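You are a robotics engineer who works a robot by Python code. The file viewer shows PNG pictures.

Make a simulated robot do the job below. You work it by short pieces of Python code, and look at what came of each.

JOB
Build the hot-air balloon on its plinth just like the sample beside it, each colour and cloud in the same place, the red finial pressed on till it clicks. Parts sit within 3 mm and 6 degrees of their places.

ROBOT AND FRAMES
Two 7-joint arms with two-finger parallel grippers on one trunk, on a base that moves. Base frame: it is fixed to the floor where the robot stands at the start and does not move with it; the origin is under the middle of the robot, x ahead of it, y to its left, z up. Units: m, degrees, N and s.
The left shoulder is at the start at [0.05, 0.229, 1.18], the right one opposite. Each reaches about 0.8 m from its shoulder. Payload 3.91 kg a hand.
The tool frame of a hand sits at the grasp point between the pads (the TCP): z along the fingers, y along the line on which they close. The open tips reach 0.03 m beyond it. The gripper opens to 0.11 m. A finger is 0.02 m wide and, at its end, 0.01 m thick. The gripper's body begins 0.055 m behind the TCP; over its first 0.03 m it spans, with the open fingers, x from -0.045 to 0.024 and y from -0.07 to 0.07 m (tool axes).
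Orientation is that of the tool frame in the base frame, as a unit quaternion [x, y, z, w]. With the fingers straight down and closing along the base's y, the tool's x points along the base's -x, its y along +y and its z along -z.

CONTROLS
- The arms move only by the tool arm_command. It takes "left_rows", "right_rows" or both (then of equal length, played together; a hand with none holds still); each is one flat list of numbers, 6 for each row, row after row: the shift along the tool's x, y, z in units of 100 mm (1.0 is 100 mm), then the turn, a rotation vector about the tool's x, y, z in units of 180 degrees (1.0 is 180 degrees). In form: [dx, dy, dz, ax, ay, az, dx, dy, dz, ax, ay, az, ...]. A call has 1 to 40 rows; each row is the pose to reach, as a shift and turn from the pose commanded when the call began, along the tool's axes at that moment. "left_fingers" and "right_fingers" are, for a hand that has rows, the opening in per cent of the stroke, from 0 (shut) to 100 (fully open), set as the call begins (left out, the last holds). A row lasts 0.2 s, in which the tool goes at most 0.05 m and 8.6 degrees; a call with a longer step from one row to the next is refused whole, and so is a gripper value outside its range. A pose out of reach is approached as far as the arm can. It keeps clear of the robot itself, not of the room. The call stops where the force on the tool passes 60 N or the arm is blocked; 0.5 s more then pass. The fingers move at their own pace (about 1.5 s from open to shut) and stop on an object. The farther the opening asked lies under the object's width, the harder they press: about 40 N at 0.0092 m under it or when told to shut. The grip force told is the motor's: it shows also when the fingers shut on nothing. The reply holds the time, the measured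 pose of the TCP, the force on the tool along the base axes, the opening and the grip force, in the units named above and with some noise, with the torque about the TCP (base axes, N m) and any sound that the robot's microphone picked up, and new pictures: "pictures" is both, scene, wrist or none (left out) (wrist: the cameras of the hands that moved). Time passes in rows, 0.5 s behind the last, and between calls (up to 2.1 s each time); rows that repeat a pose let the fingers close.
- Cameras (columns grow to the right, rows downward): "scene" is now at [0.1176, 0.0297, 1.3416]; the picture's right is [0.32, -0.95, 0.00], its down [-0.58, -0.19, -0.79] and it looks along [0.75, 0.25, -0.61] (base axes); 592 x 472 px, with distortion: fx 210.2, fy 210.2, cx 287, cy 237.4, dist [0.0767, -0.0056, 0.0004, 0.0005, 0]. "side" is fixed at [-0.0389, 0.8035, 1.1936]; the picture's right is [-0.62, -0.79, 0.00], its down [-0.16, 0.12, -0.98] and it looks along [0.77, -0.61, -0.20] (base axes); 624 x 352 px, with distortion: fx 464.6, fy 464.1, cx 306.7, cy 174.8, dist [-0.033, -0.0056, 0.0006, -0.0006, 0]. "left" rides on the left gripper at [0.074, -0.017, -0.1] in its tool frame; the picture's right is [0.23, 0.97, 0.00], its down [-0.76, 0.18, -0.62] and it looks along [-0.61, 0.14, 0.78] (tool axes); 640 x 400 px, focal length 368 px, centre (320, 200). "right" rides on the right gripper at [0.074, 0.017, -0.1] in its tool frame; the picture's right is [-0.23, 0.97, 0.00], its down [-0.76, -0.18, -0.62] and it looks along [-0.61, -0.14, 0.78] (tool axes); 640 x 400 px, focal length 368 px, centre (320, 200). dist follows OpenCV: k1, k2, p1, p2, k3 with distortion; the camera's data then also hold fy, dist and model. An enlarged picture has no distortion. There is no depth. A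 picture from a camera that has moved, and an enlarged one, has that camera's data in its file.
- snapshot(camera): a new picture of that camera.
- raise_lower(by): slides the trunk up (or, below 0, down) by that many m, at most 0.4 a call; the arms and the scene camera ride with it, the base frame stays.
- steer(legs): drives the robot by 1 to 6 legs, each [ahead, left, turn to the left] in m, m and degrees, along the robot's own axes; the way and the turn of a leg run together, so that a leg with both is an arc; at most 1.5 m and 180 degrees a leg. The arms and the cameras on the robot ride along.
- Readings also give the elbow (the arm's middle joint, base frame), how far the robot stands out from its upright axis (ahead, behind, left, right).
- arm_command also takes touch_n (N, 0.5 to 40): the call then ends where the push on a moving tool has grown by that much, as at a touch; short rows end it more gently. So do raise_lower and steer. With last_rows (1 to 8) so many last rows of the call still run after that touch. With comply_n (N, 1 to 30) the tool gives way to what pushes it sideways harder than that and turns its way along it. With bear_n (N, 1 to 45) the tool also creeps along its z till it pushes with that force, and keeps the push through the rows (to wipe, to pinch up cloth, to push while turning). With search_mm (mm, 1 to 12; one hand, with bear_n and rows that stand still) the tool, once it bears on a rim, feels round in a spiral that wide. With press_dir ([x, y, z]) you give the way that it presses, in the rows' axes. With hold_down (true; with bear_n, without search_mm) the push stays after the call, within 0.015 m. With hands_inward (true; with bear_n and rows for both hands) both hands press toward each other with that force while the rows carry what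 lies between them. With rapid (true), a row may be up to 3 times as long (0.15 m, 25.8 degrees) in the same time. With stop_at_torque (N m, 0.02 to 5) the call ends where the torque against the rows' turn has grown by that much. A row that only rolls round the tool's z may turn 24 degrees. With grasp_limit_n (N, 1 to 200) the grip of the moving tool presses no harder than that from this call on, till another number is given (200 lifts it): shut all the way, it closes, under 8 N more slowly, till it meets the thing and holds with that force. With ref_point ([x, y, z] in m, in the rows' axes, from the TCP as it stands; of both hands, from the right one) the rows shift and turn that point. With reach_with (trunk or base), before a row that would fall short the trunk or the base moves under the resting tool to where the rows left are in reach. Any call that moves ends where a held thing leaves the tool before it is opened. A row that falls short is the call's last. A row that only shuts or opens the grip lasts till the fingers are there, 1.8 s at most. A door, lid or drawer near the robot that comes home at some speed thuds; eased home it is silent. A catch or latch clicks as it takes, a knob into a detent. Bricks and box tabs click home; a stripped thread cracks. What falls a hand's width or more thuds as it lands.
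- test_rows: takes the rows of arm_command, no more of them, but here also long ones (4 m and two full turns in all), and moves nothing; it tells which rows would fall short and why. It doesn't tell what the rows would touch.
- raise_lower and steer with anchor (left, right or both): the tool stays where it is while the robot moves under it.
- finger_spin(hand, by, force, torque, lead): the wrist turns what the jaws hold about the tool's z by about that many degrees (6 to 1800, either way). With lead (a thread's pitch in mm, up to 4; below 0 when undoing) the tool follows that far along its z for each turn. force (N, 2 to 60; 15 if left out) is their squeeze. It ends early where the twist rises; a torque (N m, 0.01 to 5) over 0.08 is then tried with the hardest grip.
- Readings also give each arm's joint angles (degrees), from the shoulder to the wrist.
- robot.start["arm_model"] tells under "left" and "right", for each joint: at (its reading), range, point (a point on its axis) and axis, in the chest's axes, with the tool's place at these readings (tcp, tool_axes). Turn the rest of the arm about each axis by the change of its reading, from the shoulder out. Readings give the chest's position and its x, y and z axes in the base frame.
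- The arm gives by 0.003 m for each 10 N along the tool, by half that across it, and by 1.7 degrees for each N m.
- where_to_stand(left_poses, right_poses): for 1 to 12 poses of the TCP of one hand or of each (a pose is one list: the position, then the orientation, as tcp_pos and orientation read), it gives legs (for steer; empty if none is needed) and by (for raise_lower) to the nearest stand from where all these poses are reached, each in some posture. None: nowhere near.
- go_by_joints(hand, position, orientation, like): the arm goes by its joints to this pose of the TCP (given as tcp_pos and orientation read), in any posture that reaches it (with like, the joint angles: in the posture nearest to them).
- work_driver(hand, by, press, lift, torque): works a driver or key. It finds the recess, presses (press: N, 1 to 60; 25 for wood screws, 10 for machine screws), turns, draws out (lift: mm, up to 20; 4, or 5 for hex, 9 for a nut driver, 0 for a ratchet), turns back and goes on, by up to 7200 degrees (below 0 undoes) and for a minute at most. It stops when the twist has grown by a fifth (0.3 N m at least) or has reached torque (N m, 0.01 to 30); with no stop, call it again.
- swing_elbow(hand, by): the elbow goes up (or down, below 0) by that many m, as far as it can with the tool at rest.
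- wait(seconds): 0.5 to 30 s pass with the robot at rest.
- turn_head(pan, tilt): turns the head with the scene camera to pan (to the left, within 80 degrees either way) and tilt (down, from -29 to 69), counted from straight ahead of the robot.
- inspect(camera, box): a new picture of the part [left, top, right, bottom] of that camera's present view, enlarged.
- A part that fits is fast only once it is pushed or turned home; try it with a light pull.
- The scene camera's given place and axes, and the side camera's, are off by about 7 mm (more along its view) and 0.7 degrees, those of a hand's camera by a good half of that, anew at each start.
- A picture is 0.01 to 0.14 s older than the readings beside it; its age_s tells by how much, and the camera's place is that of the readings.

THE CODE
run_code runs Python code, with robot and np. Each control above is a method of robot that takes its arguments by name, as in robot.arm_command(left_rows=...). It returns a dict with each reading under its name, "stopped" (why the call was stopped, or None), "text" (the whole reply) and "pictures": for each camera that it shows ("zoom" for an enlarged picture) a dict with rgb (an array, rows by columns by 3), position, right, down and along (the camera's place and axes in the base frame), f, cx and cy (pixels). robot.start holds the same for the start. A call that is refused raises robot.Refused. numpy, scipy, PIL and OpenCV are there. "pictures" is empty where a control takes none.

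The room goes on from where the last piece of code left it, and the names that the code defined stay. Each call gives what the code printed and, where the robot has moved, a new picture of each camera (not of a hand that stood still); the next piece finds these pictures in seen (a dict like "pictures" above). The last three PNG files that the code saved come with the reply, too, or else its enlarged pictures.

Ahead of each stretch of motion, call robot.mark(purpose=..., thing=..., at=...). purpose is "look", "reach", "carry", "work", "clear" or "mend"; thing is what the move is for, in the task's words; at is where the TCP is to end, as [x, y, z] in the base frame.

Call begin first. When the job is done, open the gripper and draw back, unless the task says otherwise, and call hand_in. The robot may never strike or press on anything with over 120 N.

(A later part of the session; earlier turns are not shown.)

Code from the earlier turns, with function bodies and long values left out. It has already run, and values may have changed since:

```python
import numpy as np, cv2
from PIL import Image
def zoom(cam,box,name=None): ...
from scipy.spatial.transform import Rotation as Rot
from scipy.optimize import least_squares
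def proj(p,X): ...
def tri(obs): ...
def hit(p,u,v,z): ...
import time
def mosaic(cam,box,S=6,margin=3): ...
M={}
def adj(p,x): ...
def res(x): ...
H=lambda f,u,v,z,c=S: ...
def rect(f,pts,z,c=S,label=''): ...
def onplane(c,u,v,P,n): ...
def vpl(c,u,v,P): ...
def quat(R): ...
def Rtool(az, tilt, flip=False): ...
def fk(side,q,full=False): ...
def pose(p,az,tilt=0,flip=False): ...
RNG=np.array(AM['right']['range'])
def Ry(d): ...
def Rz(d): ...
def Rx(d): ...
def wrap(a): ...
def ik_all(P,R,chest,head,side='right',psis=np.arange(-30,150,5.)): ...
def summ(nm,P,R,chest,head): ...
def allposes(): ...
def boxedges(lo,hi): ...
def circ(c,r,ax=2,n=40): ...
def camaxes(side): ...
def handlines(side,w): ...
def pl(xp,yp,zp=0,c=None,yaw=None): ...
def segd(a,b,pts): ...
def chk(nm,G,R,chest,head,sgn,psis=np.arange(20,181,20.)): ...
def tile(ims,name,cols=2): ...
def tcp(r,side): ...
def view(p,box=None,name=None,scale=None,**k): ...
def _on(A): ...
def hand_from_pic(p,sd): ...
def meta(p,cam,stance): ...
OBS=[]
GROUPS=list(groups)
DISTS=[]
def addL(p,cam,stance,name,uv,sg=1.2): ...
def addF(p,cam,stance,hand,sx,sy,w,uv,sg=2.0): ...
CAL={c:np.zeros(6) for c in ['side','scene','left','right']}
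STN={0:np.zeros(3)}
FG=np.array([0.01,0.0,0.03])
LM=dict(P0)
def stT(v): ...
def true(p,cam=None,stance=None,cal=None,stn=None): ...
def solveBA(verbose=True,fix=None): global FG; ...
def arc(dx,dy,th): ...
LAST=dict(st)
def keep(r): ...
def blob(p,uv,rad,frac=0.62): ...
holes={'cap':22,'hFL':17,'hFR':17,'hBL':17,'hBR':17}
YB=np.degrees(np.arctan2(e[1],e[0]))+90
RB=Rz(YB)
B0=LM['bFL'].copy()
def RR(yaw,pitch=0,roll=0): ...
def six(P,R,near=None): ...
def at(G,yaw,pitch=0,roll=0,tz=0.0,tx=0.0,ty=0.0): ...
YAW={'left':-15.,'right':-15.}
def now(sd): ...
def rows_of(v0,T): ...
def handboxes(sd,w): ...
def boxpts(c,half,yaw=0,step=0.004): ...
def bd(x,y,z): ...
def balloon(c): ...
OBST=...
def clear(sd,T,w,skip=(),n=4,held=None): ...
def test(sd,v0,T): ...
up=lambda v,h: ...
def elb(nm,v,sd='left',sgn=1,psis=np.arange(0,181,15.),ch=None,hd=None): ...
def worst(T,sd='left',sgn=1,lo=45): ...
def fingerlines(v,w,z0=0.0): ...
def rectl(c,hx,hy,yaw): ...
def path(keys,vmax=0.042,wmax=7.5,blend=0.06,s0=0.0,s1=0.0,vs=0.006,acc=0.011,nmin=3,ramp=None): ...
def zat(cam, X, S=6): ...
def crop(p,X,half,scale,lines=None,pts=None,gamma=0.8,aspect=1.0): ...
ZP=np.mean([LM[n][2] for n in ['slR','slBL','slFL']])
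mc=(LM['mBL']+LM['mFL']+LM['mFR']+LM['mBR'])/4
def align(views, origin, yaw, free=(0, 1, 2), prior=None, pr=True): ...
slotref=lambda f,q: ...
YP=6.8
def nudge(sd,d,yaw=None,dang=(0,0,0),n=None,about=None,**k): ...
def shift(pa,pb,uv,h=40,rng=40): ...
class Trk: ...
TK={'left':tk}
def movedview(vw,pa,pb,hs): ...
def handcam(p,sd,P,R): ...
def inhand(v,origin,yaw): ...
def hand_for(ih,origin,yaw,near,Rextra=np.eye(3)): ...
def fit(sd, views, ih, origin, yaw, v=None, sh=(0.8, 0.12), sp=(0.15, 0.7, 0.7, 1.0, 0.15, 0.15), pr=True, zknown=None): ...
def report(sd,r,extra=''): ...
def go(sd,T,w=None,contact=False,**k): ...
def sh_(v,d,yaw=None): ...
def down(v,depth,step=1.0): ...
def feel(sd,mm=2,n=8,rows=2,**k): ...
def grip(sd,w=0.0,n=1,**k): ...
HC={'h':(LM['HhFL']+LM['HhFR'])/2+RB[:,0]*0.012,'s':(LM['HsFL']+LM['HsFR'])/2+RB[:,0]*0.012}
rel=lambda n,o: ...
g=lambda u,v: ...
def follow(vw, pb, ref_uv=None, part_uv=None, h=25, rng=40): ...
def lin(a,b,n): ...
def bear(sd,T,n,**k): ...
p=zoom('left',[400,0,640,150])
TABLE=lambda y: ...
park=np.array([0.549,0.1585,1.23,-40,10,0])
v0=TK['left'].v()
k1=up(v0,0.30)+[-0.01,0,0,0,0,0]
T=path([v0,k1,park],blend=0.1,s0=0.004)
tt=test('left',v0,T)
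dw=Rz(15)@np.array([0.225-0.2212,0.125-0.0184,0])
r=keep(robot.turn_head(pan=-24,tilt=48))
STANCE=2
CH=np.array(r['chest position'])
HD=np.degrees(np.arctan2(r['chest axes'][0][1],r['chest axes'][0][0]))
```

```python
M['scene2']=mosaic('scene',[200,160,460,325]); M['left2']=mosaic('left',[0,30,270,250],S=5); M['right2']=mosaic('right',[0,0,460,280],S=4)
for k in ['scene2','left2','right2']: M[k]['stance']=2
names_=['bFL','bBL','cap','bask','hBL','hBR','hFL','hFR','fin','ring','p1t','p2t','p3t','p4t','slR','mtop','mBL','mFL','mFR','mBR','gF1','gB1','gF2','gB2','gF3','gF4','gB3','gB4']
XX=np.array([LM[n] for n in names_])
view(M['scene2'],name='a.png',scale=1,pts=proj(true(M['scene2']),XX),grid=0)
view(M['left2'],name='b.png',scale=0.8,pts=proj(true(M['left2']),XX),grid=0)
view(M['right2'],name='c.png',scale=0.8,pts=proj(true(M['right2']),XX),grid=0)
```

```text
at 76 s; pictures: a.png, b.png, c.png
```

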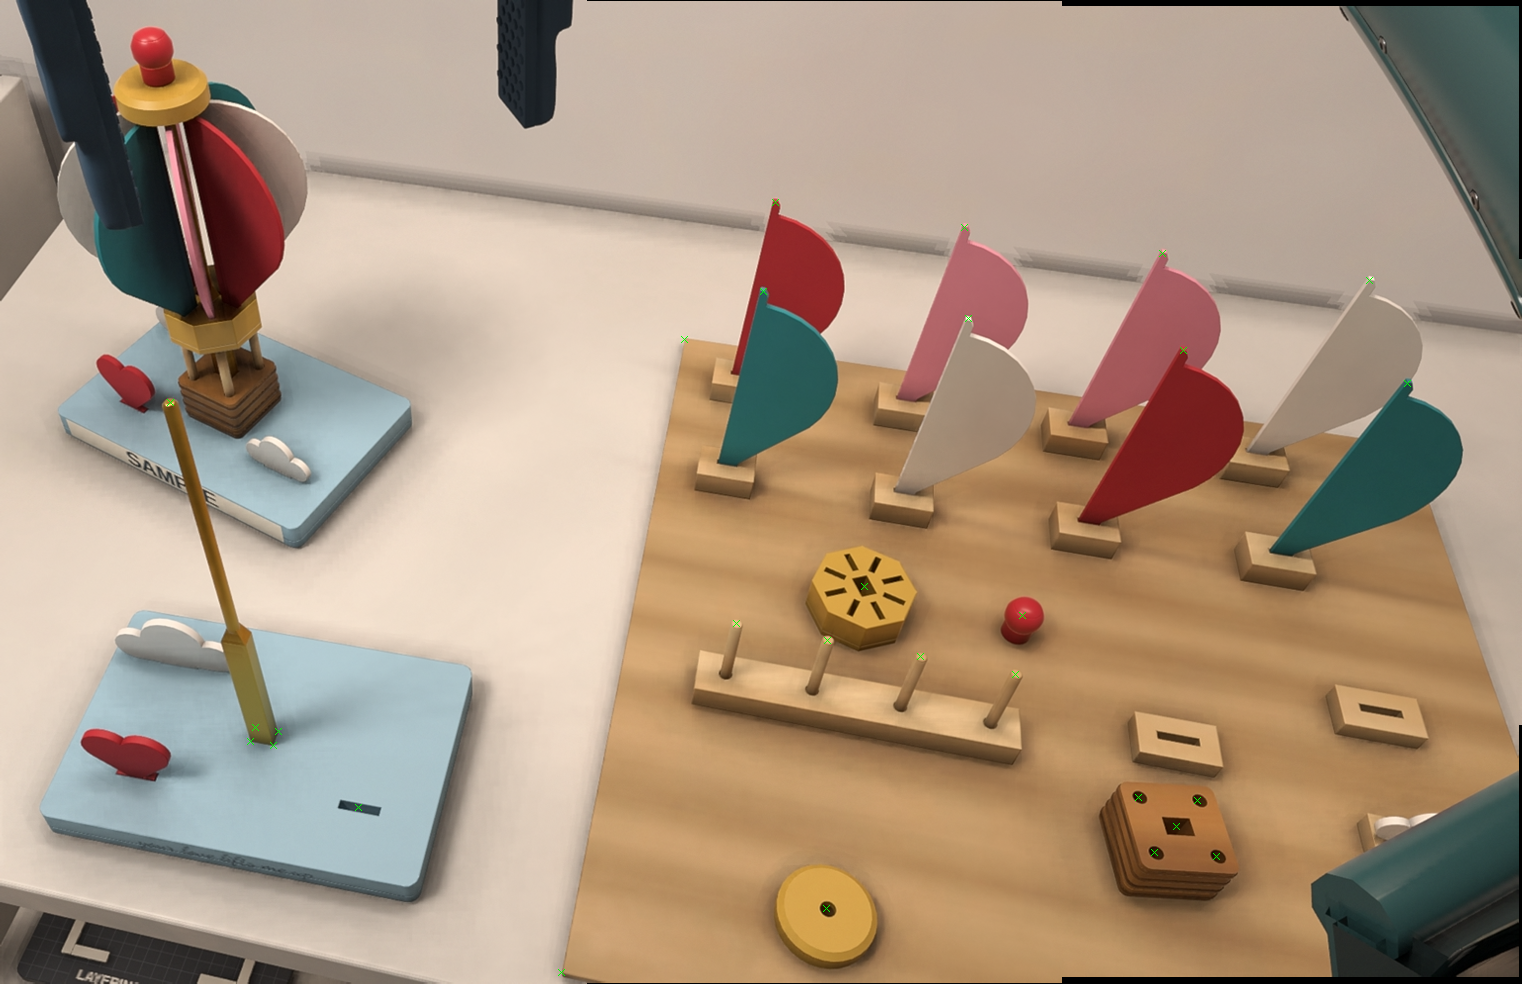

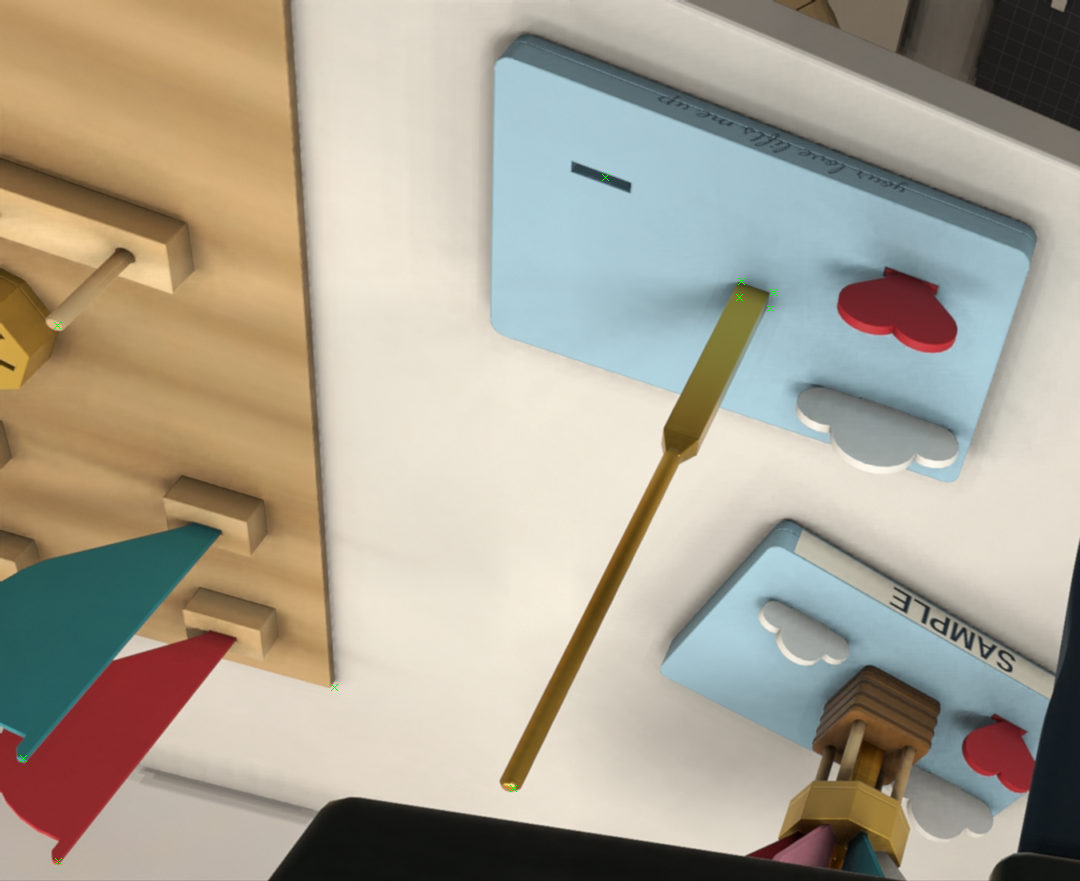

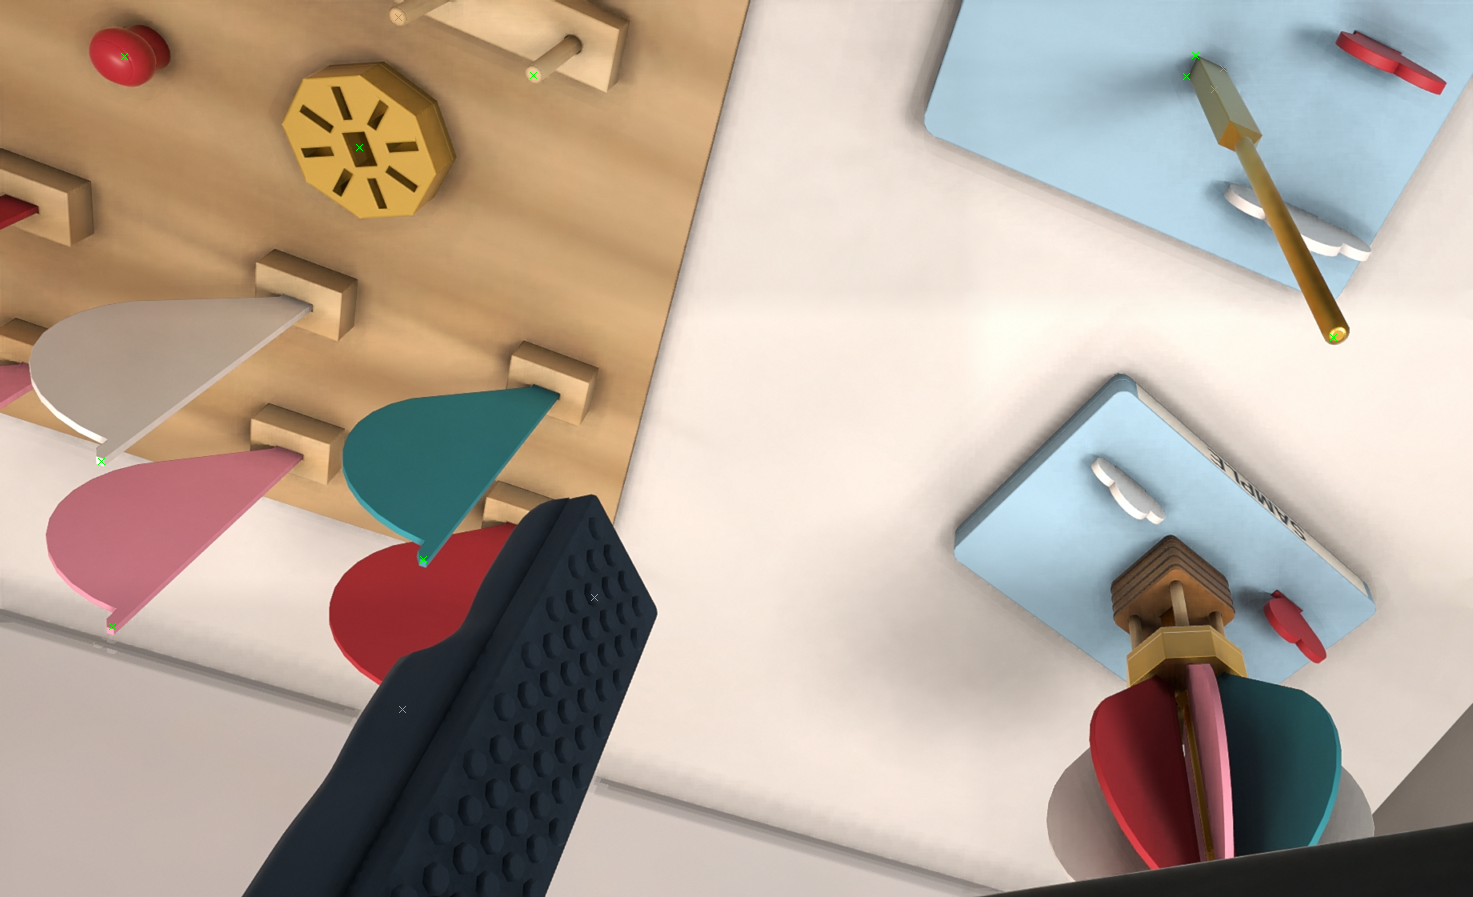

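```python
new={'scene2':(1,dict(bFL=(563,973),bBL=(687,339),cap=(828,909.5),bask=(1178.5,827),hBL=(1139.5,797),hBR=(1199.5,800.5),hFL=(1156,853),hFR=(1217.5,857),fin=(1023.5,616),ring=(864.5,586),p1t=(737,624),p2t=(828,639.5),p3t=(921,657),p4t=(1016.5,674.5),slR=(359.5,807.5),mtop=(170.5,403.5),gF1=(764.5,290),gB1=(776,201),gF2=(969,317.5),gB2=(965.5,227),gF3=(1184,349),gB3=(1164,252),gF4=(1408.5,382),gB4=(1371.5,278))),
'left2':(0.8,dict(slR=(601,177),mFR=(738,283),mFL=(770,293),mtop=(510,786),p1t=(54.5,324.5),bBL=(331,687),gF1=(22,759),gB1=(57,861))),
'right2':(0.8,dict(fin=(123,56),ring=(359.5,149),p1t=(533.5,75),p2t=(397,17),mtop=(1338,335),mFR=(1197,57),mBR=(1188,78),gF1=(423,565),gF2=(101,464),gB2=(110,633)))}
for k,(scl,d) in new.items():
    for n,uv in d.items():
        uv=np.array(uv)/scl
        if n in holes: uv=blob(M[k],uv,14)
        addL(M[k],k[:-1],2,n,uv,2.5 if n[0]=='g' else 1.2)
import inspect as _i
def solveBA(verbose=True):
    global FG
    from scipy.sparse import lil_matrix
    nm=sorted({o[2] for o in OBS if o[1]=='L'}); cs=list(CAL)
    for n in nm:
        if n not in LM: LM[n]=tri([(true(o[0]),*o[3]) for o in OBS if o[1]=='L' and o[2]==n])[0]
    idx={n:i for i,n in enumerate(nm)}; pics={}
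    for o in OBS: pics.setdefault((o[0]['cam'],o[0]['stance'],tuple(o[0]['position']),tuple(o[0]['along']),o[0]['f'],o[0]['cx'],o[0]['cy']),[]).append(o)
    mv=sorted({k[:4] for k in pics if k[0]!='side'}); mi={k:i for i,k in enumerate(mv)}
    ps_=np.array([[0.0005]*3+[0.001]*3 if k[0]=='scene' else [0.0008]*3+[0.002]*3 for k in mv])
    for k in STN: STN[k]=np.zeros(3)
    n0=27; n1=n0+6*len(mv)
    def res(x,det=False):
        cal={c:x[6*i:6*i+6] for i,c in enumerate(cs)}; fg=x[24:27]; pn=x[n0:n1].reshape(-1,6); X=x[n1:].reshape(-1,3); r=[]; lab=[]
        for k,os_ in pics.items():
            c=true(os_[0][0],cal=cal); c2=adj(c,pn[mi[k[:4]]]) if k[:4] in mi else c
            Ls=[o for o in os_ if o[1]=='L']
            if Ls:
                r+=list(((proj(c2,X[[idx[o[2]] for o in Ls]])-[o[3] for o in Ls])/np.array([[o[4]] for o in Ls])).ravel()); lab+=[(k[0],k[1],o[2]) for o in Ls for _ in (0,1)]
            for o in os_:
                if o[1]=='F':
                    (Pt,Rt,hs),sx,sy,w=o[2]; Q=Pt+Rt@np.array([sx*fg[0],sy*(w/2+fg[1]),fg[2]]); own=k[0] in('left','right')
                    r+=list((proj(c if own else c2,Q)[0]-o[3])/(o[4] if own else 6.)); lab+=[(k[0],o[2][1:])]*2
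        for c in cs:
            a,b=(0.006,0.009) if c in('side','scene') else (0.004,0.006); r+=list(cal[c][:3]/a)+list(cal[c][3:]/b)
        r+=list((fg-[0.01,0,0.03])/[0.0005,0.0006,0.0006]); r+=list((pn/ps_).ravel())
        for g in GROUPS:
            z=np.array([X[idx[n]][2] for n in g if n in idx]); r+=list((z-z.mean())/0.0002)
        for a,b,d,sg in DISTS: r.append((np.linalg.norm(X[idx[a]]-X[idx[b]])-d)/sg)
        return (np.array(r),lab) if det else np.array(r)
    x=np.r_[np.concatenate([CAL[c] for c in cs]),FG,np.zeros(6*len(mv)),np.array([LM[n] for n in nm]).ravel()]
    for it in range(2):
        r=res(x); J=np.array([(res(x+1e-6*e)-r)/1e-6 for e in np.eye(len(x))]).T; Ci=np.linalg.inv(J.T@J); x=x-Ci@J.T@r; x=x-Ci@J.T@res(x)
    CAL.update({c:x[6*i:6*i+6] for i,c in enumerate(cs)}); FG=x[24:27]; LM.update(zip(nm,x[n1:].reshape(-1,3)))
    PN.update({k:x[n0+6*i:n0+6*i+6] for k,i in mi.items()})
    r,lab=res(x,True); cov=np.sqrt(np.diag(Ci))
    if verbose:
        print('cost %.1f of %d'%(r@r,len(r)-len(x)),'worst',[(lab[i],round(float(r[i]),1)) for i in np.argsort(-np.abs(r[:len(lab)]))[:3]],'finger',FG*1e3)
        for i,c in enumerate(cs): print(c,(CAL[c][:3]*1e3).round(2),np.degrees(CAL[c][3:]).round(2),'+-',(cov[6*i:6*i+3]*1e3).round(2),np.degrees(cov[6*i+3:6*i+6]).round(2))
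PN={}
def best(p):
    c=true(p); k=(p['cam'],p.get('stance',STANCE),tuple(p['position']),tuple(p['along'])); return adj(c,PN[k]) if k in PN else c
DISTS[:]=[('bFL','bFR',0.46,0.0003),('p1t','p4t',0.135,0.0002)]
t=time.time(); solveBA(); print(time.time()-t)
def refresh():
    global ZP,mc,YB,RB,B0
    ZP=np.mean([LM[n][2] for n in ['slR','slBL','slFL']]); mc=(LM['mBL']+LM['mFL']+LM['mFR']+LM['mBR'])/4; mc[2]=ZP
    e=LM['bFR']-LM['bFL']+LM['bBR']-LM['bBL']; YB=np.degrees(np.arctan2(e[1],e[0]))+90; RB=Rz(YB); B0=LM['bFL'].copy()
    print('mast',mc,LM['mtop'],'board',B0,YB)
refresh()
i1,fr=crop(M['right2'],LM['ring'],110,4.5); Image.fromarray(i1).save('a.png')
```

```text
cost 98.4 of 330 worst [(('left', 0, 'bFL'), 1.9), (('right', 2, 'gB2'), -1.4), (('scene', 0, 'bFR'), -1.2)] finger [ 9.7559  0.7911 30.1631]
side [ 3.01  1.39 -1.84] [ 0.16  0.3  -0.26] +- [1.1  1.14 1.05] [0.06 0.06 0.05]
scene [-0.76  4.46 -1.95] [0.25 0.29 0.04] +- [0.89 0.86 0.69] [0.08 0.08 0.06]
left [-5.07 -0.73 -5.55] [ 0.12 -0.43  0.29] +- [0.27 0.46 0.63] [0.1  0.09 0.07]
right [-2.16 -1.04  1.87] [-0.09  0.19 -0.11] +- [0.31 0.45 0.6 ] [0.1  0.1  0.07]
2.326639413833618
mast [0.5964 0.389  0.8389] [0.5962 0.389  1.0785] board [0.534  0.2128 0.8235] 5.258247872361238
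at 76 s; pictures: a.png
```

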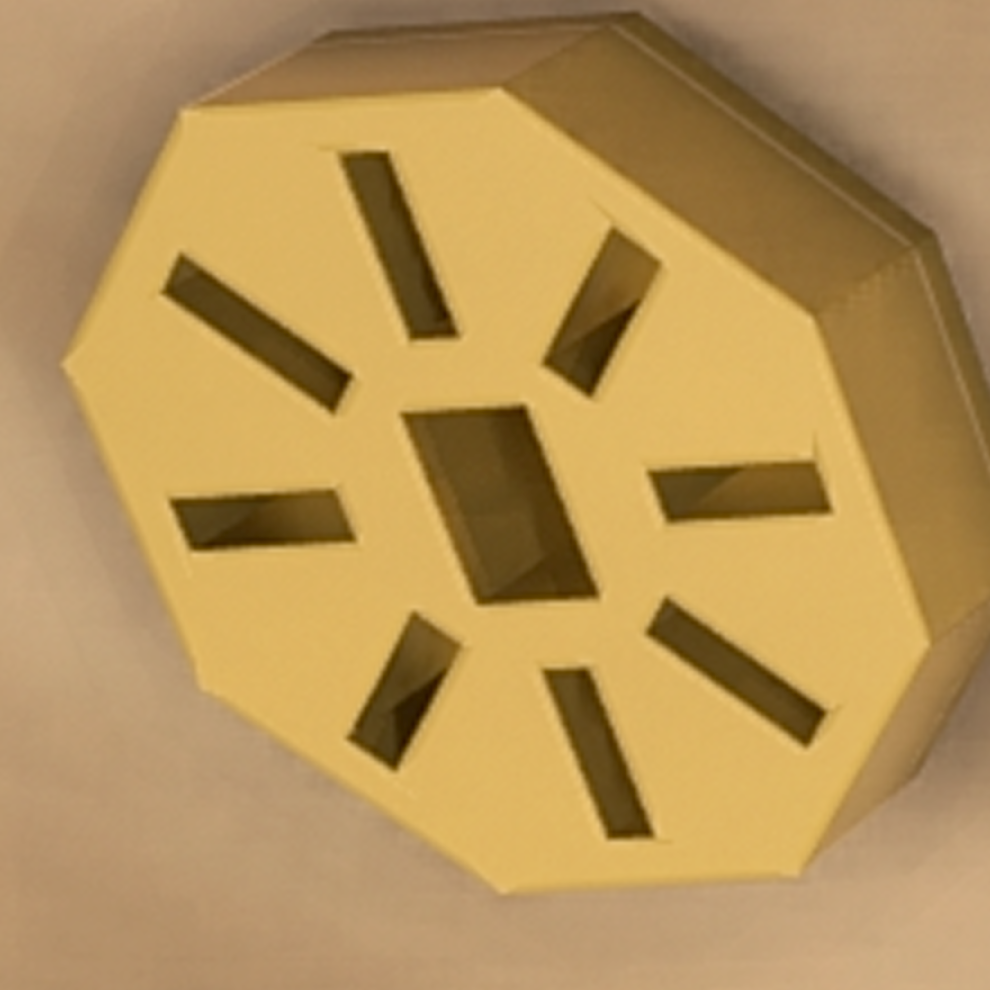

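```python
c=best(M['right2']); zr=LM['ring'][2]
Hh=np.array([hit(c,*fr(*q),zr) for q in [(400,412),(528,404),(600,598),(477,605)]]); rc=Hh.mean(0); e1=(Hh[1]-Hh[0]+Hh[2]-Hh[3])/2; e2=(Hh[3]-Hh[0]+Hh[2]-Hh[1])/2
print('hole',rc,LM['ring'],np.linalg.norm(e1),np.linalg.norm(e2),np.degrees(np.arctan2(e2[1],e2[0])))
SLs=[[(409,339),(461,337),(389,151),(338,153)],[(541,362),(591,399),(665,264),(615,226)],[(646,471),(664,522),(834,513),(814,459)],[(667,596),(645,633),(809,750),(829,713)],[(590,667),(543,669),(609,840),(656,838)],[(462,645),(415,610),(346,738),(396,773)],[(357,542),(337,488),(168,498),(189,552)],[(335,416),(355,376),(182,253),(161,292)]]
for s_ in SLs:
    Q=np.array([hit(c,*fr(*q),zr) for q in s_])-rc; a,b=(Q[0]+Q[1])/2,(Q[2]+Q[3])/2
    print('r %.2f..%.2f w %.2f ang %.1f'%(np.linalg.norm(a)*1e3,np.linalg.norm(b)*1e3,(np.linalg.norm(Q[0]-Q[1])+np.linalg.norm(Q[2]-Q[3]))*500,np.degrees(np.arctan2(*(a+b)[[1,0]]))))
V=np.array([hit(c,*fr(*q),zr) for q in [(186,109),(500,87),(815,319),(930,643),(798,877),(503,893),(202,688),(62,362)]])-rc; print(np.linalg.norm(V,axis=1),np.degrees(np.arctan2(V[:,1],V[:,0])),V.mean(0))
HC['s']=(LM['HsFL']+LM['HsFR'])/2+RB[:,0]*0.012
gS=at(HC['s']+RB@np.array([0,-0.003,0.018]),90+YB,20,tz=0.022)
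pS=at(LM['slR']+Rz(YP)@np.array([0,-0.003,0.0165]),90+YP,20,tz=0.022)
print(clear('right',[up(gS,h) for h in np.arange(0,0.2,0.01)],0.02,skip=['small']),clear('right',[up(pS,h) for h in np.arange(0,0.2,0.01)],0.02))
for sg in (1,-1):
    elb('gS',up(gS,0.15),'right',sg,np.array([50,65,80,95.])); elb('pS',pS,'right',sg,np.array([50,65,80,95.]))
```

```text
hole [0.7781 0.1114 0.8474] [0.778  0.1114 0.8474] 0.008925766053524116 0.012954659081157931 31.569176772465628
r 11.06..22.95 w 3.55 ang -148.0
r 11.07..22.97 w 3.55 ang 166.8
r 10.90..22.91 w 3.51 ang 122.0
r 11.07..23.05 w 3.45 ang 76.9
r 11.05..23.03 w 3.40 ang 32.2
r 11.04..22.96 w 3.52 ang -13.0
r 11.01..23.02 w 3.62 ang -58.0
r 10.98..22.94 w 3.49 ang -102.8
[0.0284 0.0286 0.0286 0.0285 0.0285 0.0284 0.0284 0.0285] [-125.7568 -170.4182  144.241    99.722    54.3657    9.5822  -35.3398  -80.6488] [-0.  0.  0.]
['holders-tip 7', 'board-tip 19', 'holderb-tip 42', 'holderh-tip 76'] ['plinth-tip 6', 'mast-tip 42', 'heartP-tip 82', 'bigP-tip 84']
gS
    50 [ -40   38   71  110 -101  113  103] mg 2 el [ 0.447 -0.263  1.081] fore 0.641 upper 0.478
    65 [-55  42  72 110 -92 101 104] mg 11 el [ 0.434 -0.294  1.133] fore 0.650 upper 0.478
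pS
    65 [  39   39  -70  111 -135   70 -169] mg 3 el [ 0.656 -0.038  1.07 ] fore 0.136 upper 0.422
    80 [  54   41  -89  111 -130   61 -160] mg 12 el [ 0.69 -0.02  1.12] fore 0.136 upper 0.415
    95 [  70   39 -108  111 -127   51 -150] mg 22 el [0.711 0.007 1.172] fore 0.136 upper 0.405
gS
    50 [ -40   38   71  110   79 -113  -77] mg 2 el [ 0.447 -0.263  1.081] fore 0.641 upper 0.478
    65 [ -55   42   72  110   88 -101  -76] mg 11 el [ 0.434 -0.294  1.133] fore 0.650 upper 0.478
pS
    50 [ 25  33 -53 111  40 -78   1] mg 33 el [ 0.612 -0.045  1.026] fore 0.136 upper 0.426
    65 [ 39  39 -70 111  45 -70  11] mg 33 el [ 0.656 -0.038  1.07 ] fore 0.136 upper 0.422
    80 [ 54  41 -89 111  50 -61  20] mg 33 el [ 0.69 -0.02  1.12] fore 0.136 upper 0.415
    95 [  70   39 -108  111   53  -51   30] mg 33 el [0.711 0.007 1.172] fore 0.136 upper 0.405
at 76 s; pictures: none, as the robot has not moved
```

```python
RY=31.9
def jpath(q0,q1,n=21):
    out=[];els=[]
    for t in np.linspace(0,1,n):
        P,R,pts,_=fk('right',np.array(q0)+(np.array(q1)-q0)*t,True); out.append(six(CH+Rz(HD)@P,Rz(HD)@R)); els.append(CH+Rz(HD)@pts[3])
    return np.array(out),np.array(els)
q0=np.array(LAST['right_joint angles'])
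for h in [0.06,0.12,0.2,0.28]:
  v=up(gS,h)
  for a in ik_all(v[:3],RR(*v[3:]),CH,HD,'right',np.array([62.,70,105])):
    if a['q'][5]<0:
        J,E=jpath(q0,a['q']); dev=max(segd(J[0,:3],J[-1,:3],J[i:i+1,:3]) for i in range(len(J)))
        print(h,a['psi'],a['q'].round(0),'dev %.3f minz %.3f'%(dev,J[:,2].min()),'mid',J[10,:3].round(2),'elbow z',E[:,2].min().round(2),clear('right',J,0.11,n=2))
```

```text
0.06 62.0 [-45.  36.  59. 104.  76. -96. -84.] dev 0.307 minz 0.918 mid [0.85 0.27 1.32] elbow z 1.01 ['gF3-finger 0', 'gF4-finger 1']
0.06 62.0 [ 135.  144. -121.  104.   76.  -96.  -84.] dev 0.439 minz 0.934 mid [0.86 0.18 1.44] elbow z 1.09 ['gF4-tip 35', 'small-tip 61']
0.06 70.0 [-52.  39.  58. 104.  81. -89. -83.] dev 0.294 minz 0.914 mid [0.84 0.27 1.29] elbow z 1.02 ['gB2-tip 0', 'gB3-tip 0']
0.06 70.0 [ 128.  141. -122.  104.   81.  -89.  -83.] dev 0.414 minz 0.934 mid [0.85 0.2  1.41] elbow z 1.11 ['gF4-tip 32', 'small-tip 58']
0.06 105.0 [  95.  127. -120.  104.  102.  -62.  -84.] dev 0.305 minz 0.934 mid [0.79 0.28 1.3 ] elbow z 1.24 ['gF4-tip 1', 'gB4-tip 35']
0.12 62.0 [ -49.   39.   67.  108.   83. -101.  -79.] dev 0.306 minz 0.970 mid [0.86 0.24 1.33] elbow z 1.02 ['gF3-tip 0', 'gF4-tip 0']
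0.12 62.0 [ 131.  141. -113.  108.   83. -101.  -79.] dev 0.418 minz 0.994 mid [0.84 0.2  1.46] elbow z 1.11 ['gF4-tip 48', 'gB4-tip 110']
0.12 70.0 [-57.  42.  68. 108.  87. -94. -78.] dev 0.293 minz 0.966 mid [0.85 0.24 1.3 ] elbow z 1.02 ['gF3-finger 0', 'gF4-tip 0']
0.12 70.0 [ 123.  138. -112.  108.   87.  -94.  -78.] dev 0.394 minz 0.994 mid [0.84 0.22 1.43] elbow z 1.14 ['gF4-tip 44', 'gB4-tip 102']
0.12 105.0 [  84.  129. -105.  108.  108.  -66.  -82.] dev 0.295 minz 0.994 mid [0.79 0.27 1.31] elbow z 1.26 ['gF4-tip 19', 'gF3-tip 46']
0.2 62.0 [ -56.   45.   80.  111.   93. -107.  -72.] dev 0.305 minz 1.041 mid [0.88 0.2  1.33] elbow z 1.03 ['gF3-tip 11', 'gF4-tip 38']
0.2 62.0 [ 124.  135. -100.  111.   93. -107.  -72.] dev 0.399 minz 1.074 mid [0.82 0.21 1.49] elbow z 1.15 ['gF4-tip 112', 'mast-tip 127']
0.2 70.0 [ -65.   46.   82.  111.   97. -100.  -72.] dev 0.292 minz 1.034 mid [0.88 0.19 1.31] elbow z 1.03 ['gF3-tip 12', 'gF4-tip 26']
0.2 70.0 [ 115.  134.  -98.  111.   97. -100.  -72.] dev 0.375 minz 1.074 mid [0.82 0.23 1.46] elbow z 1.18 ['gF4-tip 108', 'mast-tip 127']
0.2 105.0 [ 73. 132. -88. 111. 117. -73. -81.] dev 0.293 minz 1.072 mid [0.8  0.26 1.34] elbow z 1.26 ['gF4-tip 68', 'gF3-tip 84']
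0.28 62.0 [ -65.   52.   95.  109.  104. -112.  -66.] dev 0.305 minz 1.106 mid [0.91 0.14 1.33] elbow z 1.04 ['gF4-tip 64', 'gF3-tip 77']
0.28 62.0 [ 115.  128.  -85.  109.  104. -112.  -66.] dev 0.387 minz 1.154 mid [0.81 0.22 1.51] elbow z 1.19 ['mast-tip 127', 'gF4-tip 178']
0.28 70.0 [ 105.  129.  -81.  109.  107. -106.  -68.] dev 0.368 minz 1.154 mid [0.81 0.23 1.49] elbow z 1.22 ['mast-tip 127', 'gF4-tip 177']
0.28 105.0 [ 64. 136. -72. 109. 127. -80. -81.] dev 0.299 minz 1.143 mid [0.82 0.24 1.37] elbow z 1.26 ['gF4-tip 121', 'mast-tip 127']
at 76 s; pictures: none, as the robot has not moved
```

```python
YBk=14.17
bk0=LM['bask']-[0,0,0.0316]
gK=at(bk0+[0,0,0.019],90+YBk,42,tz=0.022)
for nm,v in [('gS',gS),('gK',gK),('gKup',up(gK,0.12)),('postin',at(LM['bask']+[0,0,0.04],60,0)),('ring',at(LM['ring']-[0,0,0.008],RY,42,tz=0.022))]:
    o=[a for a in ik_all(v[:3],RR(*v[3:]),CH,HD,'right',np.arange(30,160,10.)) if a['q'][5]<0]
    print(nm,' '.join('%d:%s(%d)'%(a['psi'],'U' if a['q'][1]>90 else 'L',a['mg']) for a in o))
vE=up(gS,0.25); qE=[a['q'] for a in ik_all(vE[:3],RR(*vE[3:]),CH,HD,'right',np.array([110.])) if a['q'][5]<0][0]; print(qE)
def cost(x):
    qm=np.r_[x[:5],-14,x[5]]; J1,E1=jpath(q0,qm,9); J2,E2=jpath(qm,qE,9); J=np.vstack([J1,J2])
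    r=[segd(J[0,:3],J[-1,:3],J[i:i+1,:3])*10 for i in range(len(J))]
    r+=list(np.maximum(0,1.15-J[:,2])*100); r+=list((qm-(q0+qE)/2)/60); r+=list(np.maximum(0,12-np.minimum(qm-RNG[:,0],RNG[:,1]-qm))); return np.array(r)
so=least_squares(cost,np.r_[((q0+qE)/2)[:5],-90]); qm=np.r_[so.x[:5],-14,so.x[5]]; J1,E1=jpath(q0,qm,11); J2,E2=jpath(qm,qE,11)
print(qm.round(0),'dev1 %.3f'%max(segd(J1[0,:3],J1[-1,:3],J1[i:i+1,:3]) for i in range(11))); print(np.c_[np.vstack([J1,J2]),np.vstack([E1,E2])][::2].round(2)); print(clear('right',np.vstack([J1,J2]),0.11))
```

```text
gS 30:L(4) 40:L(10) 50:L(17) 60:L(23) 70:L(19) 70:U(3) 80:L(12) 80:U(8) 90:L(4) 90:U(12) 100:U(12) 110:U(13) 120:U(15) 130:U(20) 140:U(30) 150:U(14)
gK 30:L(5) 40:L(12) 50:L(19) 60:L(27) 70:L(24) 70:U(2) 80:L(18) 80:U(0) 90:L(13) 100:L(7) 110:L(1) 140:U(2)
gKup 40:L(3) 50:L(11) 60:L(19) 60:U(1) 70:L(14) 70:U(6) 80:L(5) 80:U(11) 90:U(16) 100:U(20) 110:U(24) 120:U(25) 130:U(14) 140:U(0)
postin 30:L(1) 40:L(6) 50:L(11) 60:L(17) 70:L(19) 80:L(18) 90:L(10) 100:L(0) 110:U(11) 120:U(19) 130:U(19) 140:L(4) 140:U(19) 150:U(19)
ring 30:L(29) 40:L(29) 50:L(29) 60:L(29) 70:L(29) 80:L(29) 90:L(29) 100:L(29) 110:L(29) 120:L(29) 130:L(6)
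[ 61.8888 135.3734 -76.6008 110.2353 126.7474 -73.6574 -83.3355]
[  4. 135. -23. 132.  85. -14. -93.] dev1 0.108
[[   0.6     0.31    1.23   41.81    0.01    0.02    0.71    0.07    1.29]
 [   0.56    0.26    1.22   40.37  -33.94   38.94    0.72   -0.05    1.22]
 [   0.59    0.24    1.28   48.84  -64.95   84.89    0.68   -0.16    1.22]
 [   0.69    0.22    1.3   148.38  -77.6  -139.65    0.63   -0.24    1.28]
 [   0.77    0.19    1.25 -179.66  -52.32  -70.73    0.59   -0.25    1.38]
 [   0.77    0.12    1.15  178.45  -27.07  -30.03    0.57   -0.18    1.48]
 [   0.79    0.08    1.16  167.99  -25.94  -28.51    0.55   -0.19    1.48]
 [   0.82   -0.01    1.17  147.65  -20.87  -26.15    0.52   -0.22    1.47]
 [   0.81   -0.08    1.16  129.58  -11.99  -22.53    0.49   -0.25    1.45]
 [   0.78   -0.14    1.15  114.36   -0.21  -16.11    0.47   -0.28    1.42]
 [   0.74   -0.17    1.13  101.32   13.15   -6.29    0.44   -0.3     1.38]]
['mast-tip 127', 'gF2-tip 137', 'gF3-tip 145', 'gF1-tip 152']
at 76 s; pictures: none, as the robot has not moved
```

```python
vE=up(gS,0.16); qE=[a['q'] for a in ik_all(vE[:3],RR(*vE[3:]),CH,HD,'right',np.array([62.])) if a['q'][5]<0 and a['q'][1]<90][0]; print(qE)
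for j6m in [-14,-35]:
    def cost(x):
        qm=np.r_[x[:5],j6m,x[5]]; J1,E1=jpath(q0,qm,9); J2,E2=jpath(qm,qE,9); J=np.vstack([J1,J2]); E=np.vstack([E1,E2])
        r=[segd(J[0,:3],J[-1,:3],J[i:i+1,:3])*6 for i in range(len(J))]
        r+=list(np.maximum(0,np.r_[np.full(9,1.19),np.linspace(1.19,1.03,9)]-J[:,2])*100)+list(np.maximum(0,1.06-E[:,2])*60)
        r+=list((qm-(q0+qE)/2)/30); r+=list(np.maximum(0,10-np.minimum(qm-RNG[:,0],RNG[:,1]-qm))); return np.array(r)
    so=least_squares(cost,np.r_[((q0+qE)/2)[:5],-90]); qm=np.r_[so.x[:5],j6m,so.x[5]]; J1,E1=jpath(q0,qm,11); J2,E2=jpath(qm,qE,11)
    print(qm.round(0),'dev %.3f %.3f'%tuple(max(segd(J[0,:3],J[-1,:3],J[i:i+1,:3]) for i in range(11)) for J in (J1,J2))); print(np.c_[np.vstack([J1,J2[1:]])[:,:3],np.vstack([E1,E2[1:]])][::2].round(2)); print(clear('right',np.vstack([J1,J2]),0.11))
    if j6m==-14: QM=qm.copy()
```

```text
[ -52.2552   42.1806   73.4237  109.9065   87.5043 -104.056   -75.2396]
[ -9. 102.   8. 134.  33. -14. -89.] dev 0.089 0.140
[[ 0.6   0.31  1.23  0.71  0.07  1.29]
 [ 0.55  0.29  1.22  0.72 -0.02  1.21]
 [ 0.57  0.27  1.27  0.7  -0.11  1.17]
 [ 0.63  0.26  1.31  0.66 -0.19  1.19]
 [ 0.7   0.25  1.3   0.64 -0.23  1.25]
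 [ 0.72  0.25  1.23  0.64 -0.22  1.33]
 [ 0.8   0.21  1.22  0.64 -0.23  1.27]
 [ 0.85  0.13  1.17  0.61 -0.25  1.21]
 [ 0.85  0.03  1.11  0.57 -0.26  1.16]
 [ 0.8  -0.08  1.05  0.51 -0.28  1.14]
 [ 0.71 -0.17  1.03  0.44 -0.29  1.13]]
['gF4-tip 62', 'gF3-tip 69', 'gF2-tip 80', 'gB3-tip 107']
[ -5. 100.   8. 134.  57. -35. -89.] dev 0.141 0.090
[[ 0.6   0.31  1.23  0.71  0.07  1.29]
 [ 0.54  0.3   1.24  0.72 -0.01  1.21]
 [ 0.57  0.28  1.32  0.7  -0.1   1.18]
 [ 0.67  0.26  1.36  0.66 -0.18  1.19]
 [ 0.75  0.25  1.31  0.64 -0.23  1.25]
 [ 0.75  0.22  1.2   0.64 -0.22  1.32]
 [ 0.79  0.18  1.18  0.63 -0.23  1.26]
 [ 0.82  0.12  1.14  0.61 -0.25  1.2 ]
 [ 0.82  0.03  1.1   0.57 -0.26  1.16]
 [ 0.79 -0.07  1.05  0.51 -0.28  1.13]
 [ 0.71 -0.17  1.03  0.44 -0.29  1.13]]
['gF3-tip 69', 'gF4-tip 69', 'gF2-tip 92', 'gB3-tip 118']
at 76 s; pictures: none, as the robot has not moved
```

```python
vE=up(gS,0.21); qE=[a['q'] for a in ik_all(vE[:3],RR(*vE[3:]),CH,HD,'right',np.array([62.])) if a['q'][5]<0 and a['q'][1]<90][0]
qm=np.array([-2,92,6,130,42,-22,-88.]); J1,E1=jpath(q0,qm,11); J2,E2=jpath(qm,qE,11)
print(qE.round(0),'dev %.3f %.3f'%tuple(max(segd(J[0,:3],J[-1,:3],J[i:i+1,:3]) for i in range(11)) for J in (J1,J2)),J1[-1],J1[:,2].min(),J2[:,2].min(),clear('right',np.vstack([J1,J2]),0.11))
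robot.mark(purpose='reach',thing='small cloud',at=[float(x) for x in gS[:3]])
def gbj(sd,v,like):
    r=keep(robot.go_by_joints(hand=sd,position=[float(x) for x in v[:3]],orientation=[float(x) for x in quat(RR(*v[3:]))],like=[float(x) for x in like]))
    TK[sd]=Trk(v); TK[sd].C=np.diag([0.0005**2]*3+[0.001**2]*3); YAW[sd]=v[3]; vc=now(sd); z=TK[sd].meas(vc[:3],RR(*vc[3:])); z2=TK[sd].meas(*tcp(r,sd)); report(sd,r,'res %s'%((z+z2)[:3]*500).round(1)); return r
r=gbj('right',J1[-1],qm)
if r['right_joint angles'][5]<0 and np.abs(np.array(r['right_joint angles'])-qm).max()<25: r=gbj('right',vE,qE)
```

```text
[ -57.   46.   82.  111.   94. -108.  -71.] dev 0.115 0.110 [  0.7779   0.2317   1.2484 168.7316 -50.1606 -71.6864] 1.2200071522369536 1.0788806563417797 ['gF3-tip 88', 'gF4-tip 96', 'gF2-tip 97', 'mast-tip 127']
t 79.5 stop None | cmd [  0.7771   0.2315   1.2489 168.6982 -50.2492 -71.6665] res [-1.4 -0.5  0.8] | F [-0.2, 0.1, 0.6] M [0.0, -0.02, 0.01] w 0.1099 0.0 | q [  4  97  -2 130  34 -20 -78] el [ 0.634 -0.228  1.301] cz 1.2618
t 82.5 stop None | cmd [ 0.7143 -0.173   1.085  95.248  19.9525 -0.0238] res [-0.9  0.2  1. ] | F [-0.5, -0.5, -0.2] M [0.0, 0.0, 0.0] w 0.1099 0.1 | q [ -54   46   82  111   93 -110  -71] el [ 0.45  -0.295  1.142] cz 1.2632
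at 82 s; pictures: scene, right, side
```

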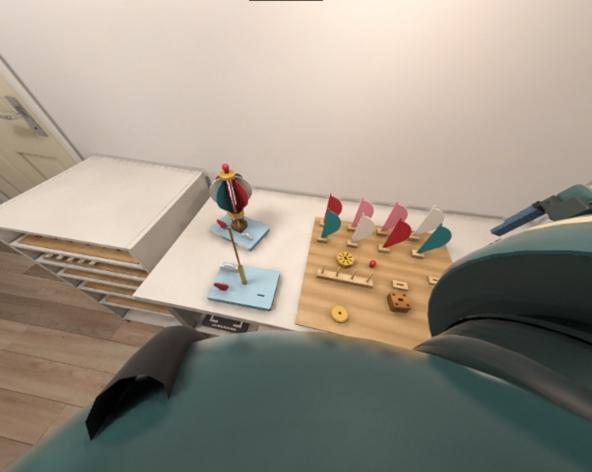

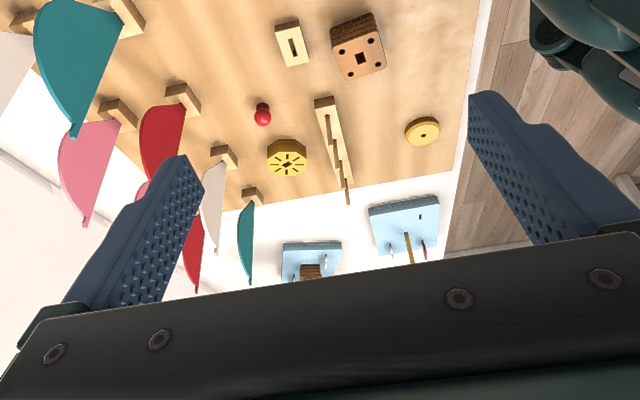

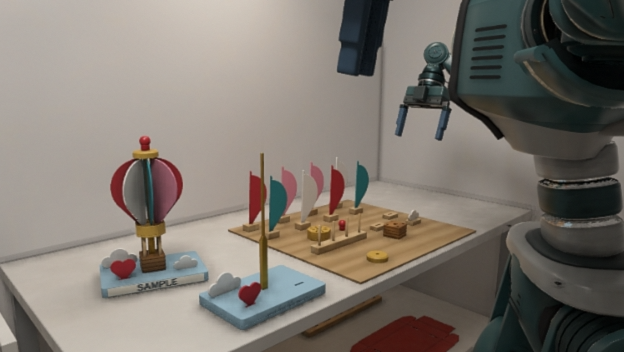

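```python
def autoholes(sd,names,rad_m=0.0055,v=None):
    v=TK[sd].v() if v is None else v; out={}
    for n in names:
        p=zat(sd,LM[n]); c=handcam(p,sd,v[:3],RR(*v[3:])); uv=proj(c,LM[n])[0]; dist=(LM[n]-c['position'])@c['along']
        b=blob(p,uv,int(rad_m*p['f']/dist)+4); out[n]=(p,b); print(n,(b-uv).round(1),end='; ')
        if 0<np.linalg.norm(b-uv)<0.002*p['f']/dist: addL(p,sd,STANCE,n,b,1.5)
    print(); return out
autoholes('right',['cap','hBL','hBR','hFL','hFR'])
v0=TK['right'].v(); T=path([v0,up(gS,0.028)]); print(clear('right',T,0.11),clear('right',T,0.02))
r=go('right',T,w=0.02)
v=TK['right'].v(); m=mosaic('right',[240,0,400,200],S=5); m['stance']=2; c=handcam(m,'right',v[:3],RR(*v[3:]))
view(m,name='a.png',scale=1,lines=[proj(c,l) for l in [rectl(HC['s'],0.012,0.02,YB)]+fingerlines(v,r['right_grip_width'])],gamma=0.8,grid=100)
```

```text
cap [4.2 3.9]; hBL [5.2 6.4]; hBR [5.8 6.9]; hFL [5.7 6.2]; hFR [5.8 7.3]; 
['holderb-tip 35', 'board-tip 47', 'small-tip 54', 'holders-tip 55'] ['small-tip 11', 'holders-tip 35', 'board-tip 47', 'holderb-tip 55']
t 84.5 stop None | cmd [ 0.7154 -0.1726  0.9024 95.2882 19.9952  0.0281] res [ 1.8  1.7 -0.3] [-0.11  0.19  0.09] | F [-0.4, -0.6, -0.1] M [0.0, 0.0, -0.02] w 0.0206 0.0 | q [-48  38  53 100  77 -87 -86] el [ 0.426 -0.275  1.1  ] cz 1.2641
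at 85 s; pictures: scene, right, side, a.png
```

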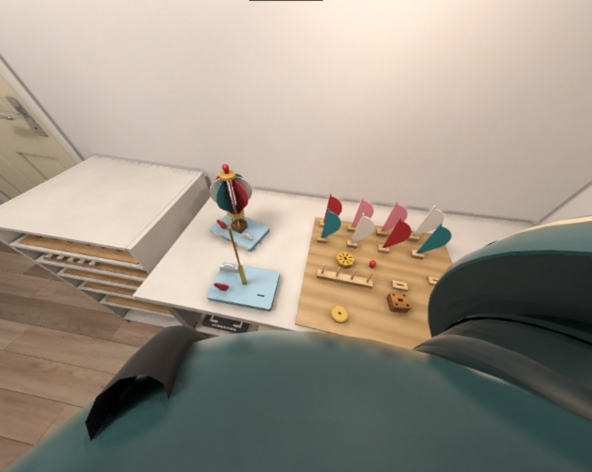

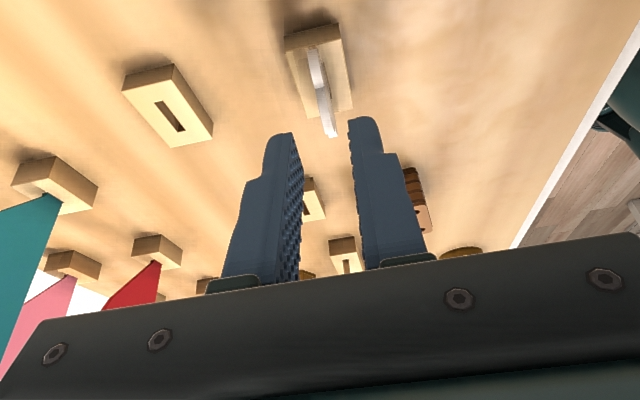

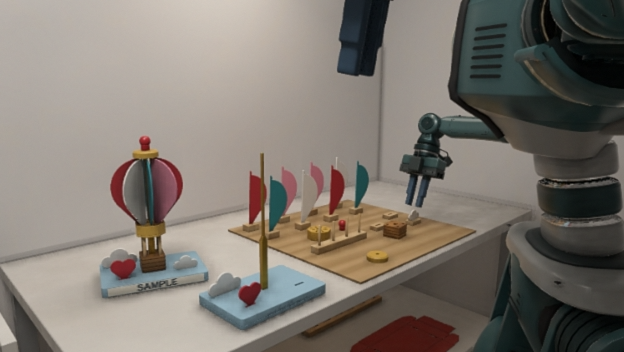

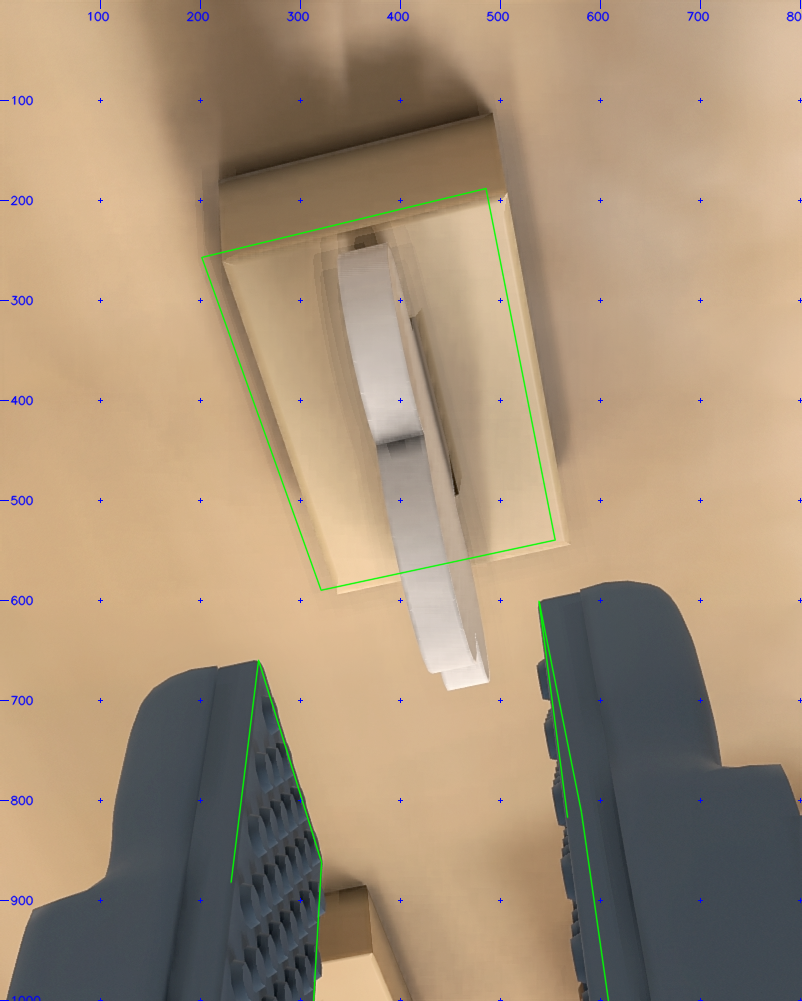

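```python
def truehand(sd,obs,sg=1.5,sh=(1.5,0.12)):
    v=TK[sd].v(); R_=RR(*v[3:])
    def res(x):
        P=v[:3]+x[:3]*1e-3; R=Rot.from_rotvec(np.radians(x[3:])).as_matrix()@R_; r=[]
        for p,X,uv in obs: r+=list((proj(handcam(p,sd,P,R),X)[0]-uv)/sg)
        return np.r_[r,x[:3]/sh[0],x[3:]/sh[1]]
    so=least_squares(res,np.zeros(6)); x=so.x; print('hand off',x.round(2),'+-',np.sqrt(np.diag(np.linalg.inv(so.jac.T@so.jac)))[:3].round(2),'rms %.2f'%np.sqrt(np.mean(so.fun**2)))
    return six(v[:3]+x[:3]*1e-3,Rot.from_rotvec(np.radians(x[3:])).as_matrix()@R_,near=v[3])
def aim(sd,vt,target):
    # commanded pose that brings the true hand (now at vt) to the target
    v=TK[sd].v(); return np.array(target)+np.r_[v[:3]-vt[:3],0,0,0]
hq=[(222,262),(508,193),(570,544),(337,594)]
for n,uv in dict(HsFR=hq[1],HsFL=hq[2],HsBL=hq[3]).items(): addL(m,'right',2,n,uv,2.0)
hh=hand_from_pic(m,'right')+(2,); addF(m,'right',2,hh,1,-1,0.0206,(260,659),2.5); addF(m,'right',2,hh,-1,-1,0.0206,(322,860),2.5); addF(m,'right',2,hh,1,1,0.0206,(539,600),2.5)
solveBA(False); refresh(); HC['s']=(LM['HsFL']+LM['HsFR'])/2+RB[:,0]*0.012; print(CAL['right'])
cn=rectl(HC['s'],0.012,0.02,YB)
vt=truehand('right',[(m,X,uv) for X,uv in zip([cn[1],cn[0],cn[3],cn[2]],hq)])
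c=handcam(m,'right',vt[:3],RR(*vt[3:])); print('notch',((np.array([hit(c,*q,HC['s'][2]+0.0165) for q in [(376,443),(424,432)]])-HC['s'])@RB*1e3).round(2))
gS=at(HC['s']+RB@np.array([0,-0.003,0.018]),90+YB,20,tz=0.022)
r=go('right',path([TK['right'].v(),aim('right',vt,gS)],vmax=0.012,acc=0.006))
v=TK['right'].v(); m=mosaic('right',[270,30,380,170],S=5); m['stance']=2; c=handcam(m,'right',gS[:3],RR(*gS[3:]))
view(m,name='a.png',scale=1,lines=[proj(c,l) for l in [rectl(HC['s'],0.012,0.02,YB)]],gamma=0.8,grid=100)
```

```text
mast [0.596  0.3891 0.8397] [0.5959 0.3891 1.0791] board [0.5336 0.2131 0.8244] 5.253934579406277
[-0.0022 -0.0007  0.0015 -0.0009  0.0034 -0.0022]
hand off [ 0.98  0.39  0.22  0.01 -0.    0.06] +- [0.15 0.35 0.46] rms 0.43
notch [[  1.86 -12.22  16.5 ]
 [ -2.12 -12.25  16.5 ]]
t 85.8 stop None | cmd [ 0.713  -0.1728  0.8754 95.2424 19.9853  0.0361] res [-0.9  0.4  0.3] [-0.12  0.16  0.04] | F [0.5, 0.2, 0.7] M [-0.02, 0.03, 0.02] w 0.0206 0.0 | q [-47  37  50  98  76 -84 -88] el [ 0.424 -0.27   1.092] cz 1.2641
at 86 s; pictures: scene, right, side, a.png
```

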